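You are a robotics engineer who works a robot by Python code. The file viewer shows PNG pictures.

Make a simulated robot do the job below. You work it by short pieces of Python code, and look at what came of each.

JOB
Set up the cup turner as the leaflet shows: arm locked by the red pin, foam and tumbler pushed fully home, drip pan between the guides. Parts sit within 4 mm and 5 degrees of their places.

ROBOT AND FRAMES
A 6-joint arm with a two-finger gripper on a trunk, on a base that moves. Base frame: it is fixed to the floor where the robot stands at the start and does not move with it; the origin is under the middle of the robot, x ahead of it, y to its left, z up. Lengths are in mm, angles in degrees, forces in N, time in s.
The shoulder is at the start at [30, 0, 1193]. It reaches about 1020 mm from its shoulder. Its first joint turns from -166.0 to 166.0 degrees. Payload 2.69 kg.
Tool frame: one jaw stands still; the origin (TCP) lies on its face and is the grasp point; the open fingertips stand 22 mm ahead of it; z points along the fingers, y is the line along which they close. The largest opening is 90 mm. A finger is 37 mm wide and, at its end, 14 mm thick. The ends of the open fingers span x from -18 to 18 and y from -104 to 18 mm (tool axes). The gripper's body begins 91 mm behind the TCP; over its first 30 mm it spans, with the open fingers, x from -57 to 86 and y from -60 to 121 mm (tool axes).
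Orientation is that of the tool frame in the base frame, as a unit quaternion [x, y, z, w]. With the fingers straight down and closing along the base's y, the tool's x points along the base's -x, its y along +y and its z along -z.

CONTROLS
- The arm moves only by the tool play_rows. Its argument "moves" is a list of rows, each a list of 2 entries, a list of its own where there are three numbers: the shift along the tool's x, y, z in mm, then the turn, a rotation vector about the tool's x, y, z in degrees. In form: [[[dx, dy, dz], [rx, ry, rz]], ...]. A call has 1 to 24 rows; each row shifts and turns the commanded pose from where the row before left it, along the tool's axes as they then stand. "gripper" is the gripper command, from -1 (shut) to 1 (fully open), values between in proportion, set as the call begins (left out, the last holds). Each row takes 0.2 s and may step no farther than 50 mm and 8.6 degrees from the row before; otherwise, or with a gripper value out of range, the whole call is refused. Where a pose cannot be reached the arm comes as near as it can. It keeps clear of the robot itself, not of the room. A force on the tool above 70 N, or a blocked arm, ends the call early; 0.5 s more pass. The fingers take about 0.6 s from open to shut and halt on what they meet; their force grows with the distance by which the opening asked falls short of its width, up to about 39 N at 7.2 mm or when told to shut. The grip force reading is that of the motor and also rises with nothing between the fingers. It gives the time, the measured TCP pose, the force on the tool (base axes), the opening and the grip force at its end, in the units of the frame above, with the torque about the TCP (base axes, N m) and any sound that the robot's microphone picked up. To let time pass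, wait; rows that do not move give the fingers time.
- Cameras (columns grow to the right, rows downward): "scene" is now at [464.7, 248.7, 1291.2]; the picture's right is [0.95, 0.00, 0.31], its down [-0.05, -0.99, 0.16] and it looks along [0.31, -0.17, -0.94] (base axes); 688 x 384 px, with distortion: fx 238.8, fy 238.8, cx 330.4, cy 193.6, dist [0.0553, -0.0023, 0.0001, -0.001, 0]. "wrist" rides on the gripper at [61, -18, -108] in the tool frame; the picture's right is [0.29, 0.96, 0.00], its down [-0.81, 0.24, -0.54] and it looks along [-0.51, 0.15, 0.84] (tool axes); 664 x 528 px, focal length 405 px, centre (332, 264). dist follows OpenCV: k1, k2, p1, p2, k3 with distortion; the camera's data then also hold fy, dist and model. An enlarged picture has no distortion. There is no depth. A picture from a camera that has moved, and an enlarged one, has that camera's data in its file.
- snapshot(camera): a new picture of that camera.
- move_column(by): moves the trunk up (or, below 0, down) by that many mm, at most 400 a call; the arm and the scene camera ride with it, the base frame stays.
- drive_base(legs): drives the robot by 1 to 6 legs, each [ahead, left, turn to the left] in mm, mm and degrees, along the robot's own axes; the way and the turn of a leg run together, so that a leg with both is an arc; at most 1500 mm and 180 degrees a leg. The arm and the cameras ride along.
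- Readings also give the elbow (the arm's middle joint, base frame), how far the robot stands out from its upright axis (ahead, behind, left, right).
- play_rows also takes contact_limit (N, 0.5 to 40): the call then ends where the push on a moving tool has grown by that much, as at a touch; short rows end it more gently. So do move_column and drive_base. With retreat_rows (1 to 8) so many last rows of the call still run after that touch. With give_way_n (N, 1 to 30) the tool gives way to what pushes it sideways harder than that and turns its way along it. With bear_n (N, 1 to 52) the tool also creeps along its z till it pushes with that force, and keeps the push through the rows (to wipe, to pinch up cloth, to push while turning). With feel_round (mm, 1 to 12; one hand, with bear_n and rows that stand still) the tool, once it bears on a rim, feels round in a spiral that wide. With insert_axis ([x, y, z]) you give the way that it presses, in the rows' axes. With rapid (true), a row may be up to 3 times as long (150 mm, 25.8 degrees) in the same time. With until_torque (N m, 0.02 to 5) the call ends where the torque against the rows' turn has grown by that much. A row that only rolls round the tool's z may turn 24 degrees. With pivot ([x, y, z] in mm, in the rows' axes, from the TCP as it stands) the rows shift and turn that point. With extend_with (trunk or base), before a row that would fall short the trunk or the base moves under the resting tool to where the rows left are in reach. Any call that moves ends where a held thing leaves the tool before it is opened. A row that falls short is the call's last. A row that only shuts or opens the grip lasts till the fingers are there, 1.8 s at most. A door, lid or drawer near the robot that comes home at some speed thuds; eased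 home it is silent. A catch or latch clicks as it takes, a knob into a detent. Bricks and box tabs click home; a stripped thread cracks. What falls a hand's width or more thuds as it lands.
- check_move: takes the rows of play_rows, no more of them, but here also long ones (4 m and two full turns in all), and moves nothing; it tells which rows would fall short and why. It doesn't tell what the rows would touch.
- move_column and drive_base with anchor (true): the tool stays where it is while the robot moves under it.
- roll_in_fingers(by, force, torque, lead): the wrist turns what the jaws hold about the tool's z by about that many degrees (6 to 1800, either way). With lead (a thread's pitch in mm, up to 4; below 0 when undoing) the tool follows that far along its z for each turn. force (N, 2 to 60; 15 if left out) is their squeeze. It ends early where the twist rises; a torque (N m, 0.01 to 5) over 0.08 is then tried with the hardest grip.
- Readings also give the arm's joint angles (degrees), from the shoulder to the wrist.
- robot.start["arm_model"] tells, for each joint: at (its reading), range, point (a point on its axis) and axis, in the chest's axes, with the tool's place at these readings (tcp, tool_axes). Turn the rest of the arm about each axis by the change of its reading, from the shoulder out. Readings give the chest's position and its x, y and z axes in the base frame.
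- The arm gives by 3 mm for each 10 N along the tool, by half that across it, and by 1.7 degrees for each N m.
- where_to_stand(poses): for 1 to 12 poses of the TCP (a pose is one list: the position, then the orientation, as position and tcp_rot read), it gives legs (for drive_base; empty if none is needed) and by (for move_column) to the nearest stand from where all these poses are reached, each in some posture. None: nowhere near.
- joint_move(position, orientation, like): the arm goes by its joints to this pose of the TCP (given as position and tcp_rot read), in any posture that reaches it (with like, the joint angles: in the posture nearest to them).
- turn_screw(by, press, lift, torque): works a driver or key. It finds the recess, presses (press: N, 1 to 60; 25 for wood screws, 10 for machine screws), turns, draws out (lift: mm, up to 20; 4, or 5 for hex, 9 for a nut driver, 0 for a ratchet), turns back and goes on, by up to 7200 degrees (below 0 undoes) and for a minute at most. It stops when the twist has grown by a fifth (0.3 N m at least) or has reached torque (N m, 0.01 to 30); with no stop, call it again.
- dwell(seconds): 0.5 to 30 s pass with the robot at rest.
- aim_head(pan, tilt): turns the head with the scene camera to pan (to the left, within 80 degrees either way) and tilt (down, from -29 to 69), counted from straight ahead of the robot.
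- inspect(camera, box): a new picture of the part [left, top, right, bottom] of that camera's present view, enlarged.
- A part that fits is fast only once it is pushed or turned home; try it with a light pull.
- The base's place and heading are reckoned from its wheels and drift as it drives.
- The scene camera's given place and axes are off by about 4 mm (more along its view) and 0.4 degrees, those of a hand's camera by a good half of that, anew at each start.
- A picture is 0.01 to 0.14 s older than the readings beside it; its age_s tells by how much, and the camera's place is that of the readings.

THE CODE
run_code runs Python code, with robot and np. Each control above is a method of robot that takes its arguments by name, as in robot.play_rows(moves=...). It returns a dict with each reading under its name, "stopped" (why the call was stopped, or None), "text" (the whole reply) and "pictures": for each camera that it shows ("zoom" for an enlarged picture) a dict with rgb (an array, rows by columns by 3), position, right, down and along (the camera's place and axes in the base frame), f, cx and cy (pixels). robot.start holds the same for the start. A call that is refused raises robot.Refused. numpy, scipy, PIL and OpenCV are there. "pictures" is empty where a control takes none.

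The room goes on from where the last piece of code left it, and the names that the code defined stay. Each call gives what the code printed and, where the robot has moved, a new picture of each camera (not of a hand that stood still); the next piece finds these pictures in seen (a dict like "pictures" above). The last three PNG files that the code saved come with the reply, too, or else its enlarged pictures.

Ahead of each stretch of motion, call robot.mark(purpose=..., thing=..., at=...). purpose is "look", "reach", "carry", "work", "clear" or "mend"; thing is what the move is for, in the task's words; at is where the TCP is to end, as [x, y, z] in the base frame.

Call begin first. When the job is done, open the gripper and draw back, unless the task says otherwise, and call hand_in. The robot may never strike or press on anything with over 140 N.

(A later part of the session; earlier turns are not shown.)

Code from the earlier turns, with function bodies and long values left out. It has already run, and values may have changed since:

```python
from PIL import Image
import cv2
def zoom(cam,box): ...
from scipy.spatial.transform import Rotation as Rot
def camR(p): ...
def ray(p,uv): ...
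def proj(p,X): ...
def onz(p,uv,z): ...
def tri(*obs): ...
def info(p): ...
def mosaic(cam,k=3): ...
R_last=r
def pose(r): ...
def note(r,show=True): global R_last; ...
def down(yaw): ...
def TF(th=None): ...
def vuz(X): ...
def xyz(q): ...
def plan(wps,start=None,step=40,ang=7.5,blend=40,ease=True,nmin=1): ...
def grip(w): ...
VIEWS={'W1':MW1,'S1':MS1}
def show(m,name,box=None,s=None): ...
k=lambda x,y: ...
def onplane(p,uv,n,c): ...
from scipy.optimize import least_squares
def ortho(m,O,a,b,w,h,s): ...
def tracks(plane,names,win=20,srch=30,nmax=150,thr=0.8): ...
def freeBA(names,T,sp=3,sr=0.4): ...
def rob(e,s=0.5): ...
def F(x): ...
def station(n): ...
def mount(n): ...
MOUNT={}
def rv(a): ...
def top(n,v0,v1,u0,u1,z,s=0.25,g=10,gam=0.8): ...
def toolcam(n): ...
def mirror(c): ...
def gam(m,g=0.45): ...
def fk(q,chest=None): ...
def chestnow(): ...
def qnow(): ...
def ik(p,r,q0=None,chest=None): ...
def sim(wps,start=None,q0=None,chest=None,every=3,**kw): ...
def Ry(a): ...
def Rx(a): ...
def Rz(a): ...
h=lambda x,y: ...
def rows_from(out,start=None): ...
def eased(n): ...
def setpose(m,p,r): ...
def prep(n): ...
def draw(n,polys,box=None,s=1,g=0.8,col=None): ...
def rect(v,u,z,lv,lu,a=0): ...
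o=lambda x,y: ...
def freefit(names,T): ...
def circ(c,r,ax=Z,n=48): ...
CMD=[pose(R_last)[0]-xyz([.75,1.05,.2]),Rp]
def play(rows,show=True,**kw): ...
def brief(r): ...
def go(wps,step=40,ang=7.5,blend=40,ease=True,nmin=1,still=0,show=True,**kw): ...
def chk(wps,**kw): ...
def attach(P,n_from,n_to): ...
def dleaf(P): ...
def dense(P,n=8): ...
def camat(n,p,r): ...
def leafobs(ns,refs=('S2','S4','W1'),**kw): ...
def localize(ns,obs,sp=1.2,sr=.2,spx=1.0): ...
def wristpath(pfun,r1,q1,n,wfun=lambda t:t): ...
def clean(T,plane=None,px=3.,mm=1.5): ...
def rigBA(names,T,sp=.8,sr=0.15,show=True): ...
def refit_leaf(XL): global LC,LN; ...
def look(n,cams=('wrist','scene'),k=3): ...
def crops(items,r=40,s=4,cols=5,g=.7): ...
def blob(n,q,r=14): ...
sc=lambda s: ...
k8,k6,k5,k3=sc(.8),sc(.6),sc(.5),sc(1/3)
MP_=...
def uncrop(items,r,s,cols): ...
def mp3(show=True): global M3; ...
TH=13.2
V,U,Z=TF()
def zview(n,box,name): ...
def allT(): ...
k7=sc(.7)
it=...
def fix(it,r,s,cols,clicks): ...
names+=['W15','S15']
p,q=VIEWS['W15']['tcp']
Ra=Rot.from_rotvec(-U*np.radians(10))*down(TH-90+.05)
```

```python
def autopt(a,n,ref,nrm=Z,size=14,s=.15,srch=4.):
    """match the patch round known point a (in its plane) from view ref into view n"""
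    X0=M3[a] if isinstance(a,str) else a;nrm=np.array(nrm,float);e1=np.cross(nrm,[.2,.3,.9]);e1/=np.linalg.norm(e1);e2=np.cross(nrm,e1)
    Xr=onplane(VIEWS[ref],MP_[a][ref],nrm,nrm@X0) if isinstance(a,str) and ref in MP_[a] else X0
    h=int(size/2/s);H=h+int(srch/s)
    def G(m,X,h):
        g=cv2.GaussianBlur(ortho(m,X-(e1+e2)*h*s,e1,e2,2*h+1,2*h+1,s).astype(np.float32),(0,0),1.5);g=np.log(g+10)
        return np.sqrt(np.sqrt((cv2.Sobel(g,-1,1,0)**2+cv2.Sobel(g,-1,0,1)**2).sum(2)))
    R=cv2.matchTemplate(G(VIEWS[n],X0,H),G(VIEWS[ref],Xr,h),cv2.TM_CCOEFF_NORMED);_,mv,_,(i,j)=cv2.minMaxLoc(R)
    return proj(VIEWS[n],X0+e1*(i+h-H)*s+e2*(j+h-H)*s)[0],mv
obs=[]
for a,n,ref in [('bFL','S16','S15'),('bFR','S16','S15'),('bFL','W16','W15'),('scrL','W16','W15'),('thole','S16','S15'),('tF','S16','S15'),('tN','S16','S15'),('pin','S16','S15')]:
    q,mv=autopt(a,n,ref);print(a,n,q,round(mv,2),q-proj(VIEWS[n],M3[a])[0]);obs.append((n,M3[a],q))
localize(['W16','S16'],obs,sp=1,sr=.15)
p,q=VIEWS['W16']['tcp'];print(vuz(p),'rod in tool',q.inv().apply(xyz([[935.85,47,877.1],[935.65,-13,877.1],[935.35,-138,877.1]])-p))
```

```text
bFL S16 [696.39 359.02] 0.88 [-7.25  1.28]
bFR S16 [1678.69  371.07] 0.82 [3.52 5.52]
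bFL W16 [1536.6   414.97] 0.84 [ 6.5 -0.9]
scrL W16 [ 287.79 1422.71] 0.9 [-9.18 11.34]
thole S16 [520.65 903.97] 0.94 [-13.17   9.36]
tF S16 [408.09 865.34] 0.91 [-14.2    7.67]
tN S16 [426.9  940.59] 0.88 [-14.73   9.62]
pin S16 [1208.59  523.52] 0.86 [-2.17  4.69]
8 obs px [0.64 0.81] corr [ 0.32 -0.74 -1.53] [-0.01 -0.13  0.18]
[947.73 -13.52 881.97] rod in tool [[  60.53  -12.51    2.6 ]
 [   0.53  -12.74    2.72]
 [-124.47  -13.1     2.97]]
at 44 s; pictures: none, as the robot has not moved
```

```python
r=go([(CMD[0]+xyz([-1.9,0,-1.2]),CMD[1])],nmin=2,still=3,gripper=-1)
look(17);obs=[]
for a,n,ref in [('bFL','S17','S15'),('bFR','S17','S15'),('bFL','W17','W15'),('scrL','W17','W15'),('pin','S17','S15')]:
    q,mv=autopt(a,n,ref);obs.append((n,M3[a],q))
localize(['W17','S17'],obs,sp=1,sr=.15)
p,q=VIEWS['W17']['tcp'];print(vuz(p),'rod in tool',q.inv().apply(xyz([[935.85,47,877.1],[935.65,-13,877.1],[935.35,-138,877.1]])-p))
for a in ('thole','tF','tN'): print(a,vuz(onz(VIEWS['S17'],autopt(a,'S17','S15')[0],M3[a][2])-M3[a]))
show(gam('W17',.7),'b.png',box=(500,0,1500,1100))
```

```text
clock: 45.1; position: [925.3, 201.8, 881.8]; wrist_force: [0.8, -0.2, 2.7]; mean force: [1.14, -0.54, 1.86]; moment: [0.04, -0.05, -0.02]; gripper_width: 16.6; grasp_force: 39.3; joint angles: [-12.4, 53.5, 0.0, 91.3, 0.2, 25.1, 89.1]; trunk travel left (down, up): [-261.0, 279.0]; stands out: [751.0, 270.0, 270.0, 270.0]
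vuz [946.93 -14.82 881.8 ] F [ 0.73 -0.38  2.7 ] M [ 0.03 -0.06 -0.02]
err [ 1.42 -2.04 -0.5 ] [-0.06  0.13 -0.22]
5 obs px [7.75 9.6 ] corr [-1.84  1.08 -0.77] [ 0.04 -0.01  0.15]
[945.1  -13.75 881.03] rod in tool [[  60.75   -9.79    2.26]
 [   0.75   -9.98    2.25]
 [-124.25  -10.26    2.25]]
thole [-0.71  0.98  0.  ]
tF [-0.7   1.19  0.  ]
tN [-0.81  1.3   0.  ]
at 45 s; pictures: scene, wrist, b.png
```

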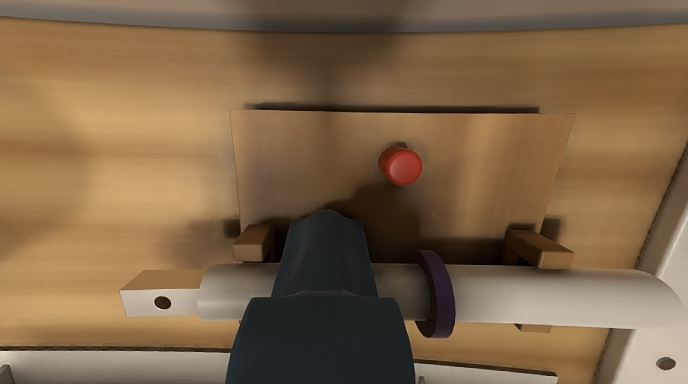

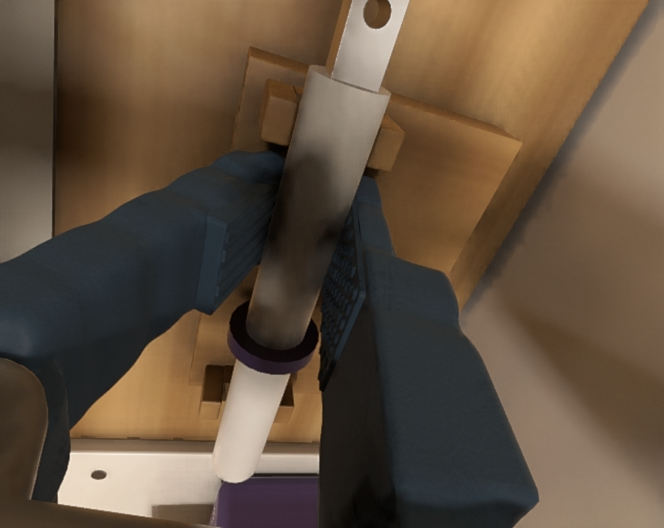

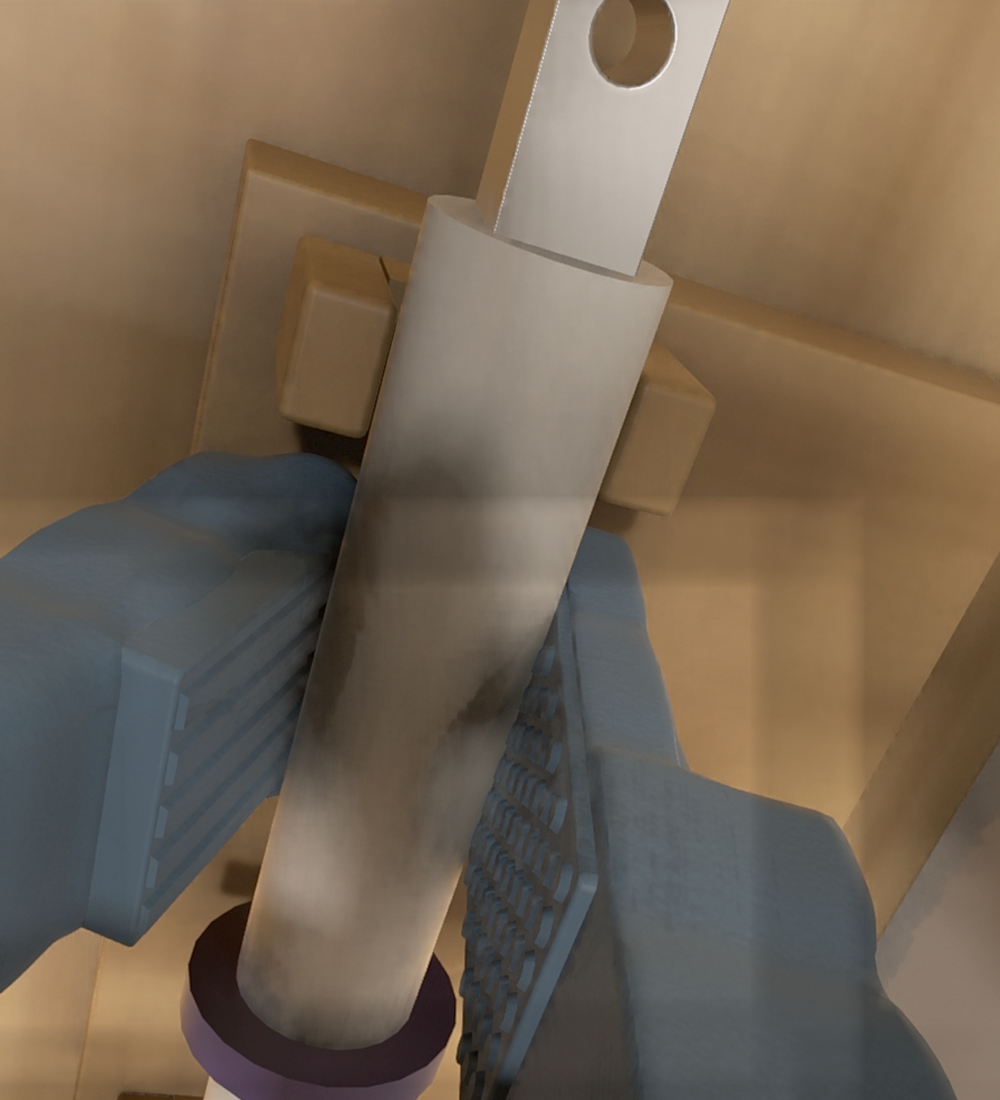

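```python
def boxpts(x,y,z,n=4): return np.array([[a,b,c] for a in np.linspace(*x,n) for b in np.linspace(*y,n) for c in np.linspace(*z,n)])
def handpts(w=20):
    return {'fing':np.vstack([boxpts((-19,19),(0,18),(-28,22)),boxpts((-19,19),(0,26),(-91,-28)),boxpts((-19,19),(-w-16,-w),(-20,20)),boxpts((-19,19),(-w/2-55,-w/2-20),(-91,-20))]),
    'body':np.vstack([circ([0,0,z],50,n=24) for z in np.arange(-91,-290,-12)]+[boxpts((-30,30),(-62,-40),(-135,-85))]),
    'wcam':boxpts((40,90),(-48,12),(-150,-91)),'head':np.vstack([boxpts((-47,47),(48,97),(-110,-58)),boxpts((-30,30),(50,118),(-190,-125))])}
def dbox(P,lo,hi):
    Q=vuz(P);return np.linalg.norm(np.maximum(0,np.maximum(np.array(lo)-Q,Q-np.array(hi))),axis=1).min()
def dseg(P,a,b):
    t=np.clip((P-a)@(b-a)/((b-a)@(b-a)),0,1);return np.linalg.norm(P-a-t[:,None]*(b-a),axis=1).min()
def dcyl(P,v,u,r,z1):
    Q=vuz(P);return np.hypot(np.maximum(0,np.hypot(Q[:,0]-v,Q[:,1]-u)-r),np.maximum(0,Q[:,2]-z1)).min()
OBST={'leaf':lambda P:dleaf(P)-2,'wall':lambda P:1043-vuz(P)[:,0].max(),'motor':lambda P:dbox(P,(936,-287,830),(1014,-203,966)),
'rib':lambda P:min(dseg(P,xyz([843,-72,841]),xyz([776,-68,1038])),dseg(P,xyz([860,175,841]),xyz([793,180,1038]))),
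'table':lambda P:dbox(P,(520,-319,800),(1041,281,837)),'pan':lambda P:dbox(P,(590,-303,830),(814,-187,867)),'sock':lambda P:dbox(P,(891.7,-258.7,911),(937,-231,939.1)),
'tumb':lambda P:dcyl(P,941,214,39,1020),'foam':lambda P:dcyl(P,579.6,200.7,36,913.5),'board':lambda P:dbox(P,(910,-114,830),(1006,27,857))}
def clear(out,held=None,w=20,q0=None,every=1,chest=None,hp=None):
    H=hp or handpts(w);q=qnow() if q0 is None else q0
    if held is not None: H['held']=held
    for i,(p,r) in enumerate(out):
        q,e=ik(p,r,q,chest);J=fk(q,chest)[2];D=[]
        for a,P in H.items():
            W=p+r.apply(P);D+=[(f(W),a,b) for b,f in OBST.items()]
        W=np.linspace(J[2],J[4],30);D+=[(f(W)-55,'fore',b) for b,f in OBST.items()];D.sort()
        if i%every==0 or i==len(out)-1: print(i,vuz(p).round(0),q.round(0),'' if e<1 else 'IK%.0f'%e,['%s-%s %.0f'%(a,b,d) for d,a,b in D[:3]])
    return q
p,q=VIEWS['W17']['tcp'];rodR=q.inv()*Rot.from_matrix(np.array([U,-V,Z]).T);tipT=np.array([75.7,-10.3,2.2])
rodP=np.vstack([circ([x,-10.3,2.2],10.5 if x<47 else 7,[1,0,0],12) for x in np.linspace(-124,75.7,21)])
SOCK=xyz([891.65,-244.75,925.15]);Rsock=Rot.from_matrix(np.array([V,U,Z]).T);Ri=Rsock*rodR.inv();Pi=SOCK-Ri.apply(tipT);print(vuz(Pi))
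c=CMD[0];R_=CMD[1]
wps=[(c+xyz([-.5,0,25]),R_),(xyz([925,-25,985]),R_),(xyz([893,-170,1000]),Rz(-32)*R_),(xyz([835,-262,975]),Rz(-84)*R_),(Pi+xyz([-9,-3,12]),Ri),(Pi-V*8,Ri)]
rows,out=plan(wps,tuple(CMD),step=30,ang=7,blend=20);clear(out,rodP)
```

```text
[ 815.95 -254.5   929.12]
0 [945. -13. 893.] [-12.  53.  91.   0.  26.  89.]  ['head-wall 3', 'fing-board 10', 'held-board 21']
1 [943. -14. 914.] [-12.  50.  92.   0.  28.  89.]  ['head-wall 6', 'fing-board 31', 'fore-leaf 37']
2 [936. -18. 942.] [-12.  47.  94.   0.  29.  88.]  ['head-wall 13', 'body-leaf 39', 'wcam-leaf 45']
3 [929. -23. 970.] [-11.  43.  96.   0.  31.  88.]  ['head-wall 20', 'body-leaf 27', 'wcam-leaf 33']
4 [922. -40. 986.] [-10.  41.  97.  -0.  32.  90.]  ['body-leaf 22', 'head-wall 25', 'wcam-leaf 35']
5 [916. -67. 989.] [-8. 40. 98. -1. 32. 95.]  ['body-leaf 17', 'head-wall 29', 'fing-leaf 35']
6 [909. -96. 992.] [ -5.  40.  98.  -3.  32. 100.]  ['body-leaf 12', 'fing-leaf 29', 'head-wall 35']
7 [ 903. -125.  995.] [ -3.  39.  98.  -4.  32. 104.]  ['body-leaf 6', 'fing-leaf 24', 'wcam-leaf 41']
8 [ 897. -153.  998.] [ -0.  39.  98.  -5.  33. 109.]  ['body-leaf 2', 'fing-leaf 20', 'fing-motor 40']
9 [ 890. -174.  998.] [  2.  39.  98.  -6.  33. 115.]  ['body-leaf -1', 'fing-leaf 17', 'fing-motor 36']
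10 [ 882. -187.  995.] [  3.  39.  99.  -8.  33. 122.]  ['body-leaf 0', 'fing-leaf 16', 'fing-motor 32']
11 [ 875. -199.  992.] [  4.  39.  99. -10.  33. 129.]  ['body-leaf 2', 'fing-leaf 15', 'fing-motor 34']
12 [ 867. -211.  989.] [  5.  40.  99. -11.  34. 136.]  ['body-leaf 4', 'fing-leaf 16', 'fing-sock 32']
13 [ 859. -223.  985.] [  6.  40.  99. -12.  34. 143.]  ['body-leaf 5', 'fing-leaf 18', 'held-motor 25']
14 [ 852. -236.  982.] [  7.  40.  99. -13.  35. 150.]  ['body-leaf 5', 'held-motor 17', 'fing-leaf 22']
15 [ 844. -248.  979.] [  8.  41.  99. -14.  35. 156.]  ['body-leaf 11', 'held-motor 20', 'held-sock 26']
16 [ 835. -258.  973.] [  9.  41.  99. -15.  35. 162.]  ['body-leaf 19', 'held-sock 23', 'held-motor 26']
17 [ 820. -260.  956.] [  9.  42. 101. -16.  33. 168.]  ['held-sock 6', 'body-leaf 18', 'fing-leaf 34']
18 [ 808. -257.  939.] [ 10.  43. 103. -18.  31. 172.]  ['held-sock 8', 'body-leaf 14', 'fing-leaf 34']
19 [ 808. -255.  929.] [ 10.  44. 103. -17.  30. 172.] IK2 ['held-sock 8', 'body-leaf 12', 'fore-leaf 27']
at 45 s; pictures: none, as the robot has not moved
```

```python
wps=[(c+xyz([-.8,0,25]),R_),(xyz([930,-20,990]),R_)]
wps2=[(xyz([928,-175,1010]),Rz(-8)*R_),(xyz([900,-262,1010]),Rz(-35)*R_),(xyz([825,-285,995]),Rz(-78)*R_),(Pi+xyz([-20,-14,20]),Ri),(Pi-V*7,Ri)]
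ch=chestnow();ch2=(ch[0]+U*120+V*15,ch[1])
rows,out=plan(wps2,wps[-1],step=30,ang=7,blend=20);q=clear([wps[-1]]+out+[(Pi+V*29,Ri)],rodP,chest=ch2)
```

```text
0 [930. -20. 990.] [ 0. 42. 95.  4. 34. 73.]  ['head-wall 18', 'body-leaf 28', 'wcam-leaf 38']
1 [930. -30. 991.] [ 1. 42. 95.  4. 34. 73.]  ['head-wall 18', 'body-leaf 29', 'wcam-leaf 39']
2 [930. -52. 994.] [ 3. 42. 93.  4. 35. 72.]  ['head-wall 18', 'body-leaf 32', 'held-motor 34']
3 [929. -82. 998.] [ 6. 43. 91.  5. 36. 71.]  ['head-wall 18', 'held-motor 26', 'body-leaf 34']
4 [ 929. -111. 1002.] [ 8. 43. 89.  5. 38. 70.]  ['head-wall 18', 'held-motor 30', 'body-leaf 36']
5 [ 928. -141. 1006.] [11. 44. 87.  5. 40. 69.]  ['head-wall 17', 'held-motor 33', 'body-leaf 37']
6 [ 927. -169. 1009.] [13. 45. 84.  5. 41. 69.]  ['head-wall 18', 'fing-motor 26', 'held-motor 35']
7 [ 922. -194. 1010.] [15. 46. 83.  4. 42. 73.]  ['head-wall 22', 'fing-motor 24', 'held-motor 37']
8 [ 915. -216. 1010.] [16. 46. 82.  2. 42. 80.]  ['fing-motor 24', 'head-wall 29', 'held-motor 37']
9 [ 908. -238. 1010.] [18. 47. 81.  1. 43. 86.]  ['fing-motor 25', 'held-motor 34', 'head-wall 38']
10 [ 900. -258. 1010.] [19. 47. 80. -0. 43. 92.]  ['fing-motor 26', 'held-motor 34', 'fing-sock 46']
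11 [ 889. -266. 1008.] [ 20.  47.  81.  -2.  42. 100.]  ['fing-motor 30', 'held-motor 31', 'fing-sock 45']
12 [ 876. -269. 1005.] [ 21.  46.  83.  -4.  41. 107.]  ['held-motor 30', 'fing-motor 37', 'fing-sock 45']
13 [ 864. -273. 1003.] [ 21.  46.  84.  -5.  41. 115.]  ['held-motor 30', 'fing-sock 44', 'body-leaf 45']
14 [ 852. -277. 1000.] [ 21.  45.  86.  -7.  40. 123.]  ['held-motor 31', 'body-leaf 43', 'fing-sock 47']
15 [ 840. -280.  998.] [ 22.  45.  87.  -9.  40. 130.]  ['held-motor 35', 'body-leaf 43', 'held-sock 46']
16 [ 828. -283.  994.] [ 23.  44.  89. -10.  40. 138.]  ['held-motor 40', 'body-leaf 42', 'held-sock 44']
17 [ 814. -279.  977.] [ 23.  45.  91. -12.  38. 146.]  ['held-sock 27', 'body-leaf 34', 'fing-leaf 44']
18 [ 802. -269.  953.] [ 22.  46.  94. -14.  35. 154.]  ['held-sock 15', 'body-leaf 26', 'fing-leaf 35']
19 [ 804. -260.  937.] [ 21.  47.  94. -15.  34. 157.]  ['held-sock 12', 'body-leaf 18', 'fing-leaf 34']
20 [ 809. -255.  929.] [ 21.  48.  94. -15.  33. 158.]  ['held-sock 7', 'body-leaf 12', 'fore-leaf 25']
21 [ 845. -255.  929.] [ 19.  51.  87. -14.  37. 159.]  ['held-sock 0', 'held-motor 15', 'body-leaf 24']
at 45 s; pictures: none, as the robot has not moved
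```

```python
robot.mark(purpose='carry',thing='arm',at=(Pi+V*29).round(1).tolist())
r=go(wps,step=18,blend=10)
d=Rz(-R_last['robot x, y, heading'][2]).apply(U*120+V*15);pb=pose(r)[0]
r=note(robot.drive_base(legs=[[round(d[0]),round(d[1]),0]],anchor=True));print(vuz(pose(r)[0]-pb),np.degrees((pose(r)[1]*CMD[1].inv()).as_rotvec()))
GRP=2;look(18)
```

```text
clock: 47.1; position: [908.6, 190.4, 989.0]; wrist_force: [-0.6, 0.7, 0.0]; moment: [0.0, 0.01, 0.03]; gripper_width: 16.6; grasp_force: 39.1; joint angles: [-11.7, 40.9, 0.0, 95.8, 0.5, 33.3, 88.2]; trunk travel left (down, up): [-261.0, 279.0]; stands out: [736.0, 270.0, 270.0, 270.0]
vuz [928.07 -22.11 989.  ] F [-0.42  0.82  0.  ] M [0.   0.01 0.03]
err [-1.93 -2.11 -1.  ] [ 0.02  0.2  -0.05]
clock: 50.1
position: [908.8, 194.4, 990.0]
tcp_rot: [0.619, 0.781, 0.067, 0.052]
wrist_force: [0.1, 0.0, -0.8]
moment: [0.01, 0.01, 0.01]
gripper_width: 16.6
grasp_force: 39.3
joint angles: [0.3, 41.1, 0.0, 95.5, 4.2, 33.7, 73.4]
elbow: [581.7, 181.9, 1472.0]
trunk travel left (down, up): [-261.0, 279.0]
robot x, y, heading: [249.5, 188.0, 0.2]
stands out: [750.0, 270.0, 270.0, 270.0]
chest position: [257.7, 185.7, 1192.3]
chest axes: [[1.0, 0.0027, -0.0038], [-0.0027, 1.0, -0.0001], [0.0038, 0.0001, 1.0]]
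head pan, tilt: [0.0, 25.9]
[1.11 3.85 1.  ] [ 0.04  0.29 -0.04]
at 50 s; pictures: scene, wrist, 379_zoom.png, 380_zoom.png, 381_zoom.png
```

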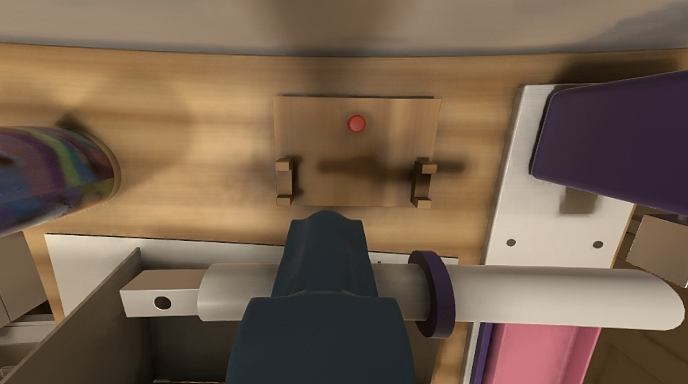

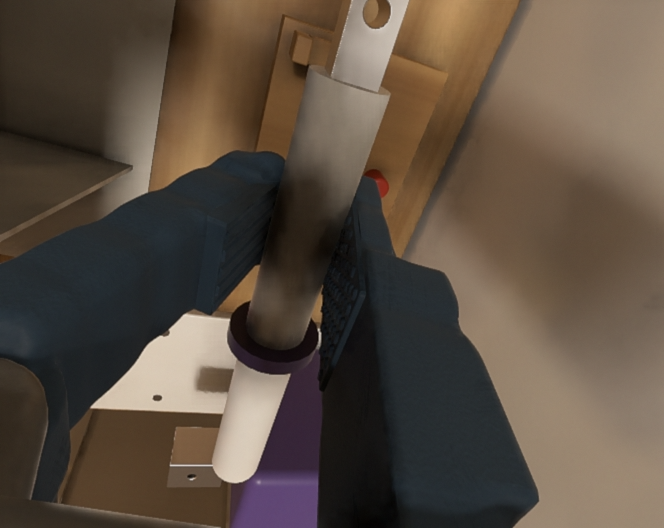

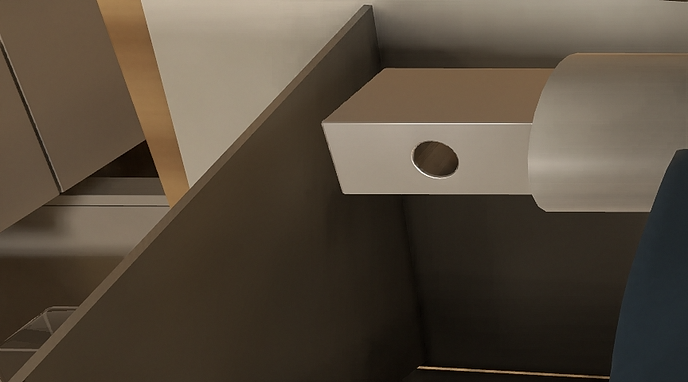

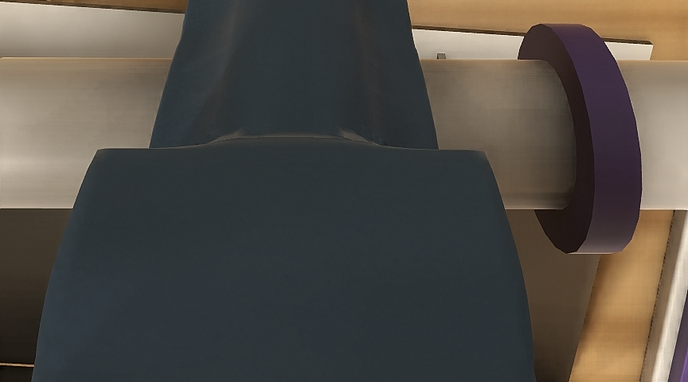

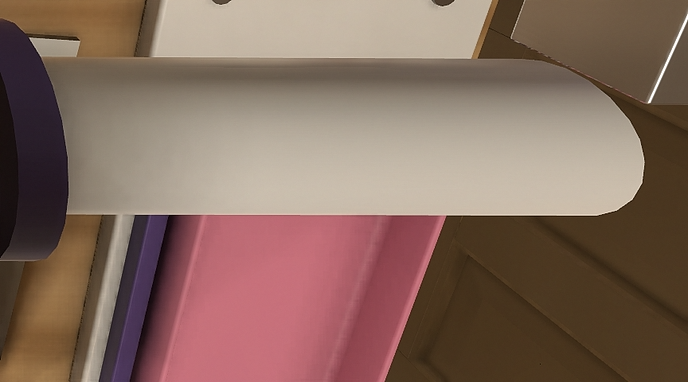

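```python
from scipy.ndimage import map_coordinates,gaussian_filter1d
obs=[]
for a,n,ref in [('bFL','S18','S15'),('bFR','S18','S15'),('bFL','W18','W15'),('scrR','W18','W15'),('pin','S18','S15'),('scrL','S18','S15'),('scrR','S18','S15'),('hole','W18','W13')]:
    q,mv=autopt(a,n,ref,srch=8);print(a,n,round(mv,2),q-proj(VIEWS[n],M3[a])[0]);obs.append((n,M3[a],q))
x18=localize(['W18','S18'],obs,sp=10,sr=1)
def edges(m,A,B,srch,n=14,t0=.08,t1=.92):
    a,b=proj(m,[A,B]);d=(b-a)/np.linalg.norm(b-a);nn=np.array([-d[1],d[0]]);out=[];H,W=m['rgb'].shape[:2]
    ss=np.arange(-srch-3,srch+3.01,.25)
    for t in np.linspace(t0,t1,n):
        c=a+(b-a)*t
        if min(c[0],c[1],W-c[0],H-c[1])<srch+6: continue
        P=c+ss[:,None,None]*nn+np.arange(-2,3)[None,:,None]*d
        x0,y0=(c-srch-6).astype(int);sub=m['rgb'][y0:y0+2*int(srch)+15,x0:x0+2*int(srch)+15].astype(float)
        pr=np.stack([map_coordinates(sub[...,ch],[P[...,1]-y0,P[...,0]-x0],order=1).mean(1) for ch in range(3)],1)
        g=np.linalg.norm(gaussian_filter1d(pr,3,axis=0,order=1),axis=1)[12:-12];i=int(np.argmax(g*np.exp(-.5*(ss[12:-12]/srch)**2)))
        if 0<i<len(g)-1 and g[i]>.5: out.append(c+nn*ss[12+i])
    return np.array(out).reshape(-1,2)
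def sil(m,A,B,r,side,r2=None):
    A=np.array(A,float);B=np.array(B,float);ax=(B-A)/np.linalg.norm(B-A);w=m['position']-A;w=w-ax*(w@ax);D=np.linalg.norm(w);w/=D
    o=w*(r/D)+side*np.cross(ax,w)*np.sqrt(1-(r/D)**2);return A+r*o,B+(r if r2 is None else r2)*o
def efit(model,x0,sig,srchs=(10,5,2.5),extra=None,spx=.5):
    """model(x)-> list of (cam,A,B)"""
    x=np.array(x0,float);x0=x.copy()
    for sr_ in srchs:
        E=[edges(m,A,B,sr_) for m,A,B in model(x)]
        def res(x):
            o=[]
            for (m,A,B),P in zip(model(x),E):
                a,b=proj(m,[A,B]);d=(b-a)/np.linalg.norm(b-a);o.append((P-a)@[-d[1],d[0]])
            return o
        x=least_squares(lambda x:np.r_[rob(np.concatenate(res(x))[:,None],max(spx,sr_/4))*.5,(x-x0)/sig,extra(x) if extra else []],x).x
    print('edge res',[(len(o),round(float(np.median(o)),1)) for o in res(x) if len(o)]);return x
def rodmodel(wn,sn):
    w,s=toolcam(wn),toolcam(sn)
    def model(x):
        T=lambda P:tipT+x[:3]+(rodR*rv(x[3:6])).apply(np.array(P,float)+[75,0,0])-rodR.apply([75,0,0]);r=10.5+x[6];h=6+x[7];L=[]
        for sd in (1,-1):
            L+=[(w,*sil(w,T([-31,0,0]),T([-112,0,0]),r,sd)),(w,*sil(w,T([-145,0,0]),T([-194,0,0]),r,sd)),(s,*sil(s,T([-31,0,0]),T([-46,0,0]),r,sd)),(s,*sil(s,T([-130,0,0]),T([-194,0,0]),r,sd))]
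            L+=[(w,T([-15,sd*h,h]),T([-27,sd*h,h])),(s,T([0,sd*h,h]),T([-25,sd*h,h]))]
        L+=[(s,T([0,-h,-h]),T([-24,-h,-h])),(s,T([0,-h,h]),T([0,h,h])),(s,T([0,-h,h]),T([0,-h,-h])),(w,T([-15,h,-h]),T([-27,h,-h]))]
        return L
    return model
mdl=rodmodel('W18','S18');xr=efit(mdl,np.zeros(8),np.array([3,3,3,5,2,2,.3,.2]),srchs=(16,8,4,2.5));print(xr)
def drawm(L,m,**kw): return draw(m,[np.array([A,B]) for c,A,B in L if c['rgb'] is m['rgb']],col=(0,255,0),**kw)
L=mdl(xr);show(drawm(L,toolcam('W18'),box=(600,0,1300,1500),s=.8),'a.png');show(drawm(L,toolcam('S18'),box=(340,740,800,1000),s=3),'b.png')
```

```text
bFL S18 0.91 [-8.11 -5.59]
bFR S18 0.65 [-8.17 -1.14]
bFL W18 0.87 [  9.43 -11.28]
scrR W18 0.95 [-1.94 -2.44]
pin S18 0.86 [-8.66 -1.16]
scrL S18 0.91 [-5.25  2.35]
scrR S18 0.54 [-4.27  2.38]
hole W18 0.79 [-2.83 -4.09]
8 obs px [0.64 2.45] corr [-0.42 -2.88 -0.72] [0.13 0.01 0.19]
edge res [(14, -0.2), (14, -0.0), (12, 0.1), (14, -0.3), (14, -0.3), (14, 0.2), (14, -0.2), (14, 0.0), (14, -0.2), (14, 0.3), (14, 0.2), (14, 0.1), (14, -0.3), (14, 0.0), (14, -0.0), (12, 0.2)]
[-0.23  0.68 -0.82 -2.   -0.1  -0.18  0.12  0.  ]
at 50 s; pictures: a.png, b.png
```

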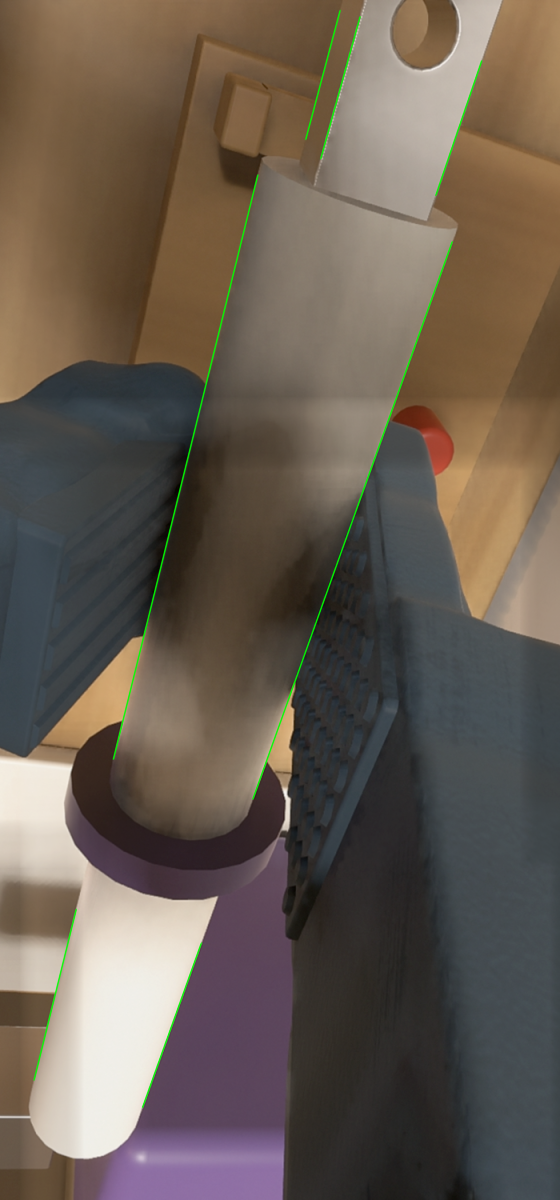

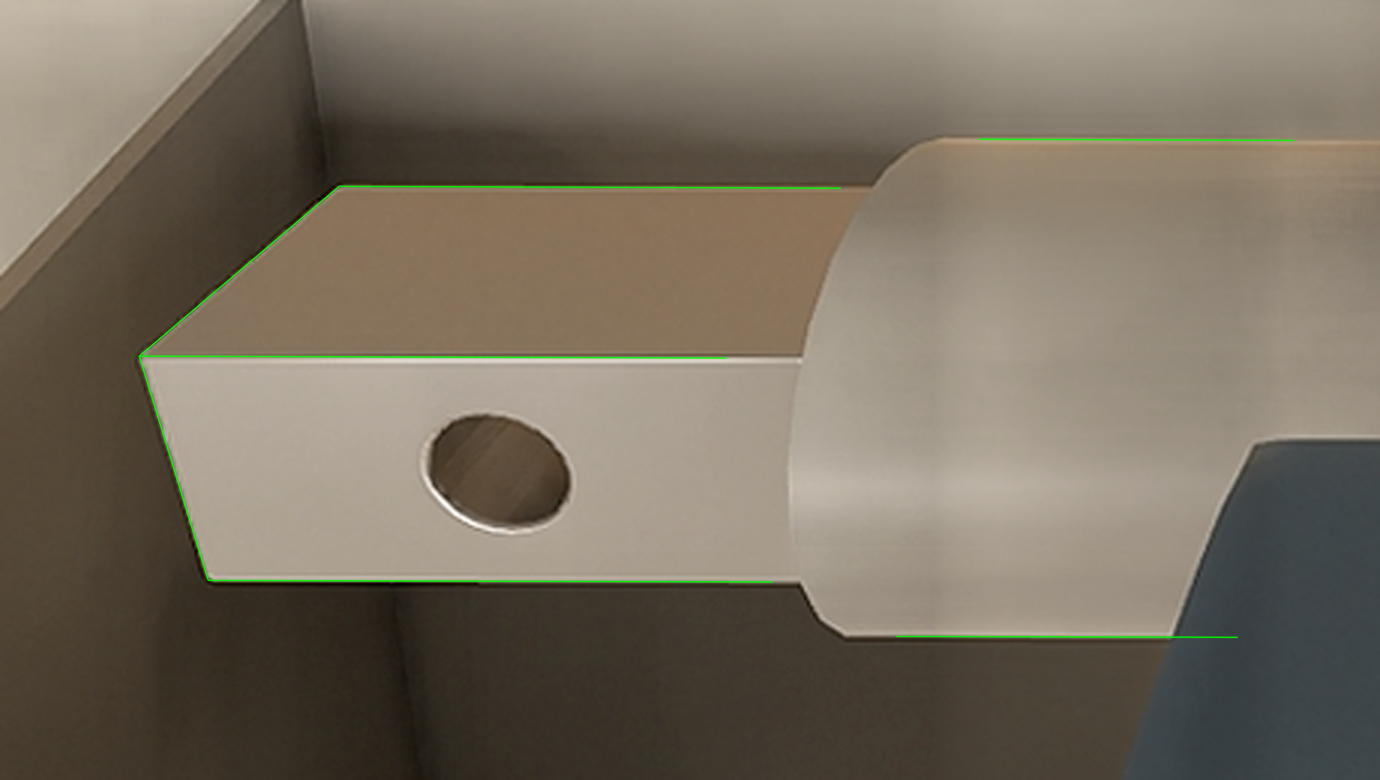

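```python
def rodupd(x):
    global tipT,rodR
    R2=rodR*rv(x[3:6]);tipT=tipT+x[:3]+R2.apply([75,0,0])-rodR.apply([75,0,0]);rodR=R2
rodupd(xr);print(tipT,np.degrees(rodR.as_rotvec()))
# readings -> map frame after the side-step
GOFF=[(0,np.zeros(3),Rot.identity(),np.zeros(3)),(49,np.array(R_last['position']),Rz(.1),np.r_[x18[:2]*.8,0])]
def tomap(r,p,q):
    _,c_,g,t=[a for a in GOFF if a[0]<=r['clock']][-1];return g.apply(np.array(p,float)-c_)+c_+t,g*q
def pose(r): return tomap(r,r['position'],Rot.from_quat(r['tcp_rot']))
def chestnow(): return tomap(R_last,R_last['chest position'],Rot.from_matrix(np.array(R_last['chest axes']).T))
def brief(r):
    skip=('elbow','chest','head pan','joints allow','robot x','tcp_rot','position','trunk')
    print('; '.join(l for l in r['text'].split('\n') if not l.startswith(skip)));print('vuz',vuz(pose(r)[0]),'F',vuz(r.get('mean force',r['wrist_force'])),'M',vuz(r['moment']))
CMD[:]=list(VIEWS['W18']['tcp']);R_=CMD[1]
Ri=Rsock*rodR.inv();Pi=SOCK-Ri.apply(tipT);print(vuz(Pi),vuz(Ri.apply([0,0,1])))
wps2=[(xyz([928,-175,1010]),Rz(-8)*R_),(xyz([900,-262,1010]),Rz(-35)*R_),(xyz([825,-285,995]),Rz(-78)*R_),(Pi+xyz([-20,-24,20]),Ri),(Pi+xyz([-7,-14,0]),Ri)]
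rows,out=plan(wps2,tuple(CMD),step=30,ang=7,blend=20);q=clear(out+[(Pi-V*3,Ri),(Pi+V*29,Ri)],rodP,every=2);q=clear([(Pi-V*3,Ri)],rodP,q0=q)
```

```text
[75.47 -9.38  1.29] [-172.12   -0.26    0.16]
[ 816.21 -254.08  927.87] [-0.   -0.14 -0.99]
0 [929. -31. 991.] [ 1. 42. 95.  4. 34. 73.]  ['head-wall 19', 'body-leaf 29', 'wcam-leaf 39']
2 [928. -83. 998.] [ 6. 43. 91.  5. 37. 71.]  ['head-wall 18', 'held-motor 26', 'body-leaf 34']
4 [ 928. -141. 1005.] [11. 44. 86.  5. 40. 69.]  ['head-wall 17', 'held-motor 32', 'body-leaf 38']
6 [ 922. -194. 1010.] [15. 46. 83.  4. 42. 73.]  ['head-wall 22', 'fing-motor 24', 'held-motor 37']
8 [ 908. -238. 1010.] [18. 47. 81.  1. 43. 85.]  ['fing-motor 25', 'held-motor 34', 'head-wall 37']
10 [ 889. -265. 1008.] [20. 47. 81. -2. 42. 99.]  ['fing-motor 30', 'held-motor 32', 'fing-sock 45']
12 [ 865. -273. 1003.] [ 21.  45.  84.  -5.  41. 114.]  ['held-motor 30', 'fing-sock 44', 'body-leaf 46']
14 [ 841. -280.  998.] [ 22.  45.  87.  -8.  40. 129.]  ['held-motor 35', 'body-leaf 43', 'held-sock 46']
16 [ 815. -283.  978.] [ 23.  45.  90. -10.  39. 144.]  ['held-sock 29', 'body-leaf 40', 'held-motor 47']
18 [ 804. -272.  936.] [ 23.  48.  92. -11.  36. 153.]  ['held-sock 12', 'body-leaf 34', 'fing-pan 44']
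20 [ 813. -254.  928.] [ 21.  49.  93. -12.  35. 155.]  ['held-sock 3', 'body-leaf 17', 'fore-leaf 31']
21 [ 845. -254.  928.] [ 19.  51.  86. -11.  39. 156.]  ['held-sock 0', 'held-motor 15', 'fing-sock 27']
0 [ 813. -254.  928.] [ 21.  49.  93. -12.  35. 155.]  ['held-sock 3', 'body-leaf 17', 'fore-leaf 31']
at 50 s; pictures: none, as the robot has not moved
```

```python
wps2[-1]=(Pi+xyz([-8,-6,0]),Ri)
r=go(wps2,step=30,ang=7,blend=20,still=2);look(19)
def sockmodel(ns):
    p0,r0=VIEWS[ns[0]]['tcp']
    def model(x):
        w,s=[camat(n,p0+x[:3],rv(x[3:6])*r0) for n in ns];S=lambda a,b,c:SOCK+xyz([a,b,c]);H=13.75;L=[]
        L+=[(s,S(0,-H,H),S(0,H,H)),(s,S(0,-H,H),S(0,-H,-H)),(s,S(0,-H,H),S(35,-H,H)),(s,S(0,H,H),S(35,H,H)),(s,S(0,-H,-H),S(35,-H,-H)),(s,S(0,-H,-H),S(0,-3,-H))]
        return L
    return model
L=sockmodel(['W19','S19'])(np.zeros(6));show(drawm(L,VIEWS['S19'],box=(100,680,700,1080),s=2.2,g=.7),'a.png');show(gam('W19',.7),'b.png',s=.5)
```

```text
clock: 55.3; wrist_force: [-0.2, -0.4, -0.7]; mean force: [0.14, 0.02, -0.55]; moment: [0.01, -0.03, 0.0]; gripper_width: 16.6; grasp_force: 38.7; joint angles: [21.6, 48.1, 0.0, 93.1, -11.6, 34.7, 154.6]; stands out: [670.0, 270.0, 270.0, 351.0]
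vuz [ 808.92 -259.71  927.9 ] F [ 0.14 -0.01 -0.55] M [ 0.   -0.03  0.  ]
err [0.71 0.37 0.03] [-0.08 -0.12 -0.03]
at 55 s; pictures: scene, wrist, a.png, b.png
```

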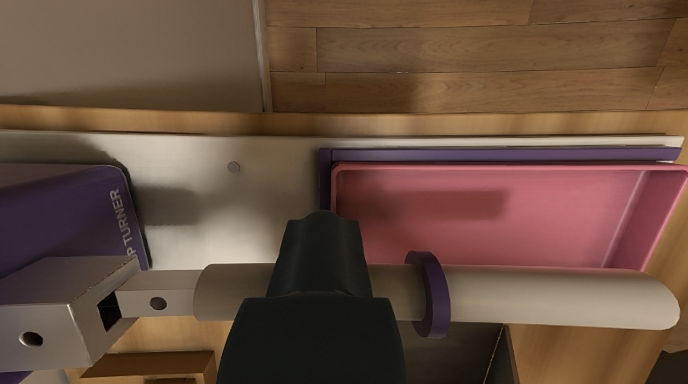

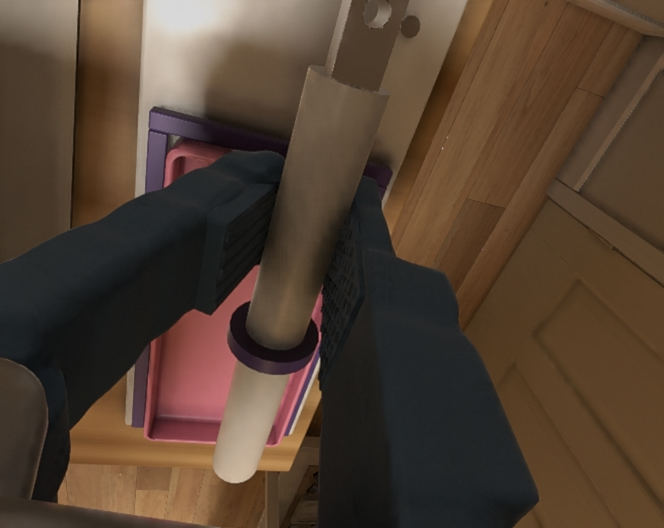

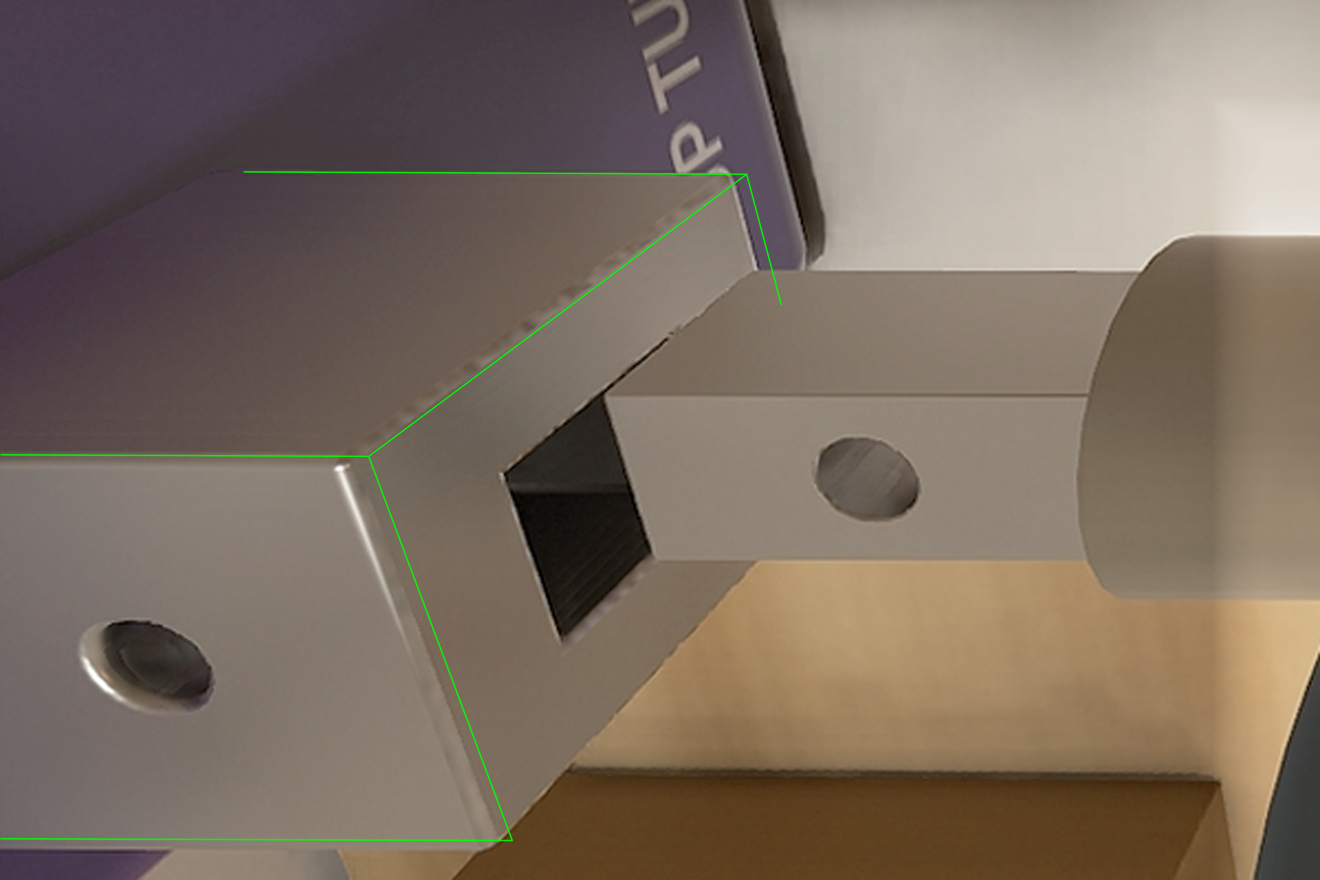

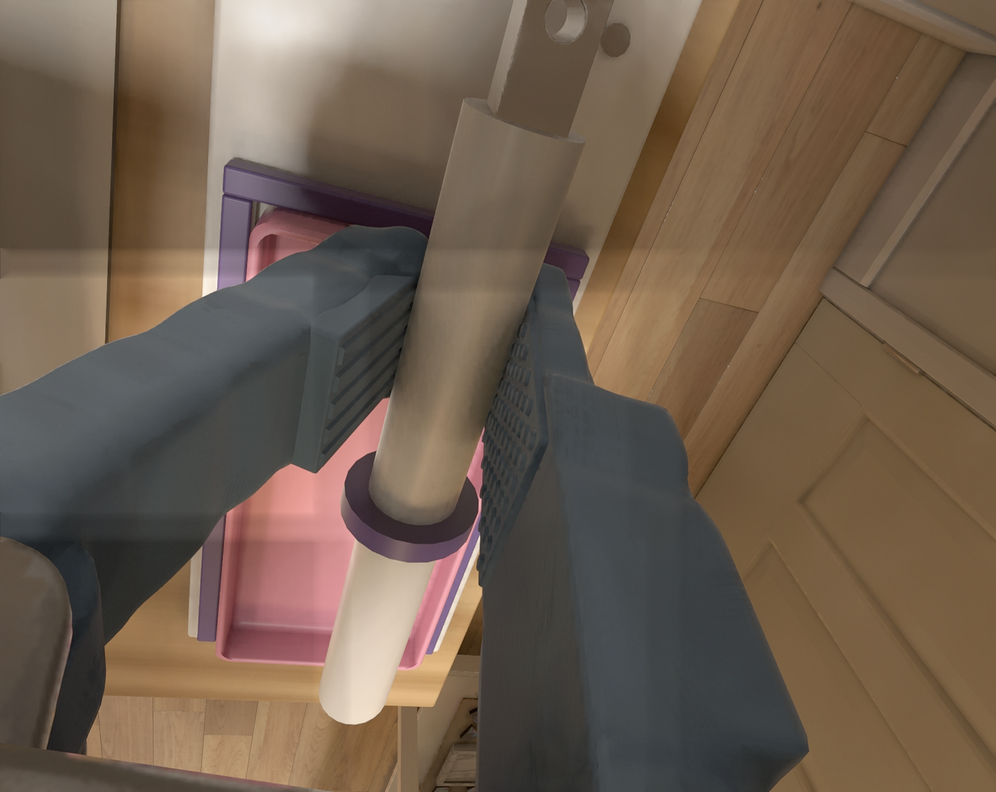

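```python
def fingerpts(n,ref='S15'):
    def G(m):
        g=np.log(cv2.GaussianBlur(m['rgb'][560:1100,620:1340].astype(np.float32),(0,0),1.2)+8);return np.minimum(np.sqrt((cv2.Sobel(g,-1,1,0)**2+cv2.Sobel(g,-1,0,1)**2).sum(2)),3)
    A,B=G(VIEWS[ref]),G(VIEWS[n]);o=[]
    for x,y in [(875,660),(1085,660),(757,887),(1183,889)]:
        t=A[y-560-14:y-560+15,x-620-14:x-620+15];R=cv2.matchTemplate(B[y-560-54:y-560+55,x-620-54:x-620+55],t,cv2.TM_CCOEFF_NORMED);_,mv,_,(i,j)=cv2.minMaxLoc(R);o.append((i-40,j-40,round(mv,2)))
    return o
for i in (14,15,16,17,18,19):
    m=VIEWS['S%d'%i];L=m['read'];q=Rot.from_quat(L['tcp_rot']);w=VIEWS.get('W%d'%i,VIEWS['W13'])
    print(i,L['head pan, tilt'],mount('S%d'%i),q.inv().apply(m['raw'][0]-L['position']),np.degrees((MOUNT['W'][1]*w['raw'][1].inv()*m['raw'][1]*MOUNT['S0_26'][1].inv()).as_rotvec()),fingerpts('S%d'%i))
```

```text
14 [0.0, 25.9] S0_26 [  1.18  72.81 -71.34] [-0.01 -0.14  0.18] [(-1, -1, 0.91), (0, 0, 0.97), (-35, -37, 0.44), (1, -1, 0.95)]
15 [0.0, 25.9] S0_26 [ -0.81  72.34 -70.16] [ 0.   -0.1   0.24] [(0, 0, 1.0), (0, 0, 1.0), (0, 0, 1.0), (0, 0, 1.0)]
16 [0.0, 25.9] S0_26 [ -1.21  72.21 -69.23] [-0.07 -0.07  0.29] [(-1, 0, 0.66), (1, -1, 0.95), (0, 0, 0.99), (0, 0, 0.88)]
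17 [0.0, 25.9] S0_26 [  0.8   71.28 -70.12] [-0.01 -0.05  0.2 ] [(-1, -1, 0.57), (1, -1, 0.94), (0, 0, 0.99), (0, 0, 0.88)]
18 [0.0, 25.9] S0_26 [ -0.22  73.44 -69.59] [-0.09 -0.05  0.29] [(0, 0, 0.99), (0, 0, 0.98), (0, 0, 0.98), (0, 0, 0.89)]
19 [0.0, 25.9] S0_26 [  1.08  72.65 -70.31] [ 0.01 -0.05  0.25] [(-10, 0, 0.97), (-11, 0, 0.96), (-20, 1, 0.95), (-20, 1, 0.95)]
at 55 s; pictures: none, as the robot has not moved
```

```python
def gradim(m,x,y,h):
    g=np.log(cv2.GaussianBlur(np.array(Image.fromarray(m['rgb']).crop((x-h-4,y-h-4,x+h+5,y+h+5))).astype(np.float32),(0,0),1.2)+8);return np.minimum(np.sqrt((cv2.Sobel(g,-1,1,0)**2+cv2.Sobel(g,-1,0,1)**2).sum(2)),3)[4:-4,4:-4]
def shift2(n,ref,x,y,h=14,S=28):
    R=cv2.matchTemplate(gradim(VIEWS[n],x,y,h+S),gradim(VIEWS[ref],x,y,h),cv2.TM_CCOEFF_NORMED);_,mv,_,(i,j)=cv2.minMaxLoc(R[1:-1,1:-1]);i+=1;j+=1
    dx=.5*(R[j,i-1]-R[j,i+1])/(R[j,i-1]-2*mv+R[j,i+1]);dy=.5*(R[j-1,i]-R[j+1,i])/(R[j-1,i]-2*mv+R[j+1,i]);return np.array([i+dx-S,j+dy-S,mv])
A_=[];b_=[];lab=[]
for ref,ns,ps in (('S12',['S2','S3','S4','S8','S9','S10','S11','S13'],[(869,988,21),(1087,989,21)]),('S15',['S14','S16','S17','S18','S19'],[(875,660,21),(1085,660,21),(757,887,-28),(1183,889,-28)])):
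    c_=toolcam(ref)
    for n in ns:
        sh=[shift2(n,ref,x,y) for x,y,_ in ps];print(n,round(VIEWS[n]['read']['joint angles'][6]),*sh)
        D=pose(VIEWS[n]['read'])[1].inv().as_matrix()-pose(VIEWS[ref]['read'])[1].inv().as_matrix()
        for (x,y,z_),s_ in zip(ps,sh):
            if s_[2]<.7: continue
            P=onz(c_,(x,y),z_);J=np.array([proj(c_,P-d*.1)[0]-proj(c_,P)[0] for d in np.eye(3)]).T/.1;A_.append(J@D);b_.append(s_[:2])
A_=np.vstack(A_);b_=np.concatenate(b_);dl=np.linalg.lstsq(A_,b_,rcond=None)[0];print(dl,(A_@dl-b_).round(1))
for n in ('W1','W3','W4','W11','W13','W15','W18','W19'): print(n,shift2(n,'W12',1127,540),shift2(n,'W12',1614,1490))
```

```text
S2 20 [ 2.18 10.89  0.58] [0.57 9.01 0.7 ]
S3 -13 [ 2.17 10.46  0.56] [ 2.03 17.3   0.34]
S4 1 [-6.67 10.2   0.63] [-9.04  7.37  0.94]
S8 3 [-10.1   26.89   0.38] [-10.23   7.33   0.51]
S9 36 [ 15.23 -20.16   0.48] [26.99  7.4   0.51]
S10 38 [-14.96  17.87   0.64] [ 15.14 -26.42   0.55]
S11 46 [-7.02 12.85  0.55] [-9.88 11.65  0.85]
S13 70 [1.22 1.42 0.55] [0.01 0.42 0.81]
S14 70 [-1.24 -1.34  0.91] [ 0.2  -0.3   0.97] [ 3.02 -8.57  0.36] [ 1.18 -1.07  0.95]
S16 89 [-0.71  0.44  0.66] [ 0.58 -0.76  0.95] [0.25 0.19 0.99] [-0.28  0.38  0.88]
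S17 89 [-0.83 -0.66  0.57] [ 0.6  -0.74  0.94] [0.27 0.2  0.99] [-0.25  0.41  0.88]
S18 73 [0.16 0.19 0.99] [-0.07  0.05  0.98] [0.27 0.23 0.98] [-0.18  0.35  0.89]
S19 155 [-10.26   0.21   0.97] [-11.     0.44   0.96] [-19.9    0.9    0.95] [-19.78   0.81   0.95]
[-1.01  0.57  1.09] [ 0.7 -0.7 -0.   1.   0.7  1.1  0.  -0.4  1.1  0.8  0.  -0.3 -0.5  0.8
 -0.6  0.8 -0.2 -0.2  0.2 -0.3 -0.6  0.8 -0.2 -0.1  0.2 -0.4 -0.1 -0.1
  0.1  0.  -0.1 -0.1  0.2 -0.3 -0.6  0.1  0.1 -0.1  0.4 -0.3  0.3 -0.2]
W1 [-0.48  0.42  0.91] [-0.23  0.45  0.78]
W3 [-0.45  0.37  0.91] [-0.31  0.5   0.77]
W4 [-0.29  0.25  0.92] [-0.45  0.92  0.81]
W11 [-0.48  0.41  0.9 ] [ -1.77 -10.49   0.77]
W13 [-0.5   0.3   0.92] [-0.15  0.25  0.84]
W15 [-0.06 -0.01  0.94] [-0.08  0.33  0.8 ]
W18 [ 14.67 -26.83   0.93] [-0.11  0.21  0.81]
W19 [ 0.83 -1.03  0.92] [-0.09  0.02  0.83]
at 55 s; pictures: none, as the robot has not moved
```

```python
DL=dl.copy()
_freeBA=freeBA
def freeBA(names,T):
    rp0,ci,pi,T=_freeBA(names,T);off=np.array([DL*(n[0]=='S') for n in names])
    return (lambda Ps,Rs:rp0(Ps+off,Rs)),ci,pi,T
_rigBA=rigBA
def rigBA(names,T,**kw):
    o=_rigBA(names,T,**kw)
    for n in names:
        if n[0]=='S': VIEWS[n]['position']=VIEWS[n]['position']+DL
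    return o
def camat(n,p,r):
    m=dict(VIEWS[n]);mp,mr=MOUNT[mount(n)];setpose(m,p+r.apply(mp)+DL*(n[0]=='S'),r*mr);return m
def prep(n):
    m=VIEWS[n];m.setdefault('raw',tomap(m['read'],m['position'],Rot.from_matrix(camR(m))));m['tcp']=pose(m['read'])
    if mount(n) in MOUNT: m.update(camat(n,*m['tcp']))
def toolcam(n):
    m=VIEWS[n];p,r=MOUNT[mount(n)];M=r.as_matrix();return dict(position=p+m['tcp'][1].inv().apply(DL)*(n[0]=='S'),right=M[:,0],down=M[:,1],along=M[:,2],f=m['f'],cx=m['cx'],cy=m['cy'],rgb=m['rgb'])
for a,n,ref in [('bFL','S18','S15'),('bFL','W18','W15'),('scrR','W18','W15'),('pin','S18','S15'),('scrL','S18','S15'),('hole','W18','W13'),('bFL','S16','S15'),('bFR','S16','S15'),('bFL','W16','W15'),('scrL','W16','W15'),('thole','S16','S15'),('tF','S16','S15'),('tN','S16','S15'),('pin','S16','S15'),('scrR','W19','W13'),('scrR','S19','W13')]:
    MP_[a][n]=autopt(a,n,ref)[0]
c19=lambda x,y:np.array([100+(x+.5)/2.2-.5,680+(y+.5)/2.2-.5])
MP_['hole']['S19']=c19(147,667);MP_['gFL']['W19']=k5(224,166);MP_['gFR']['W19']=k5(588,256);MP_['gFR']['S19']=k3(319,149)
for n in ('W18','S18','W19','S19'): VIEWS[n]['grp']=.5
GRP=.5
it=[(a,n,MP_[a][n]) for a,n in (('gFL','W19'),('gFR','W19'),('gFR','S19'),('scrR','W19'),('scrR','S19'),('hole','W18'))]
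show(crops(it,r=40,s=4,cols=3),'a.png')
```

```text
at 55 s; pictures: a.png
```

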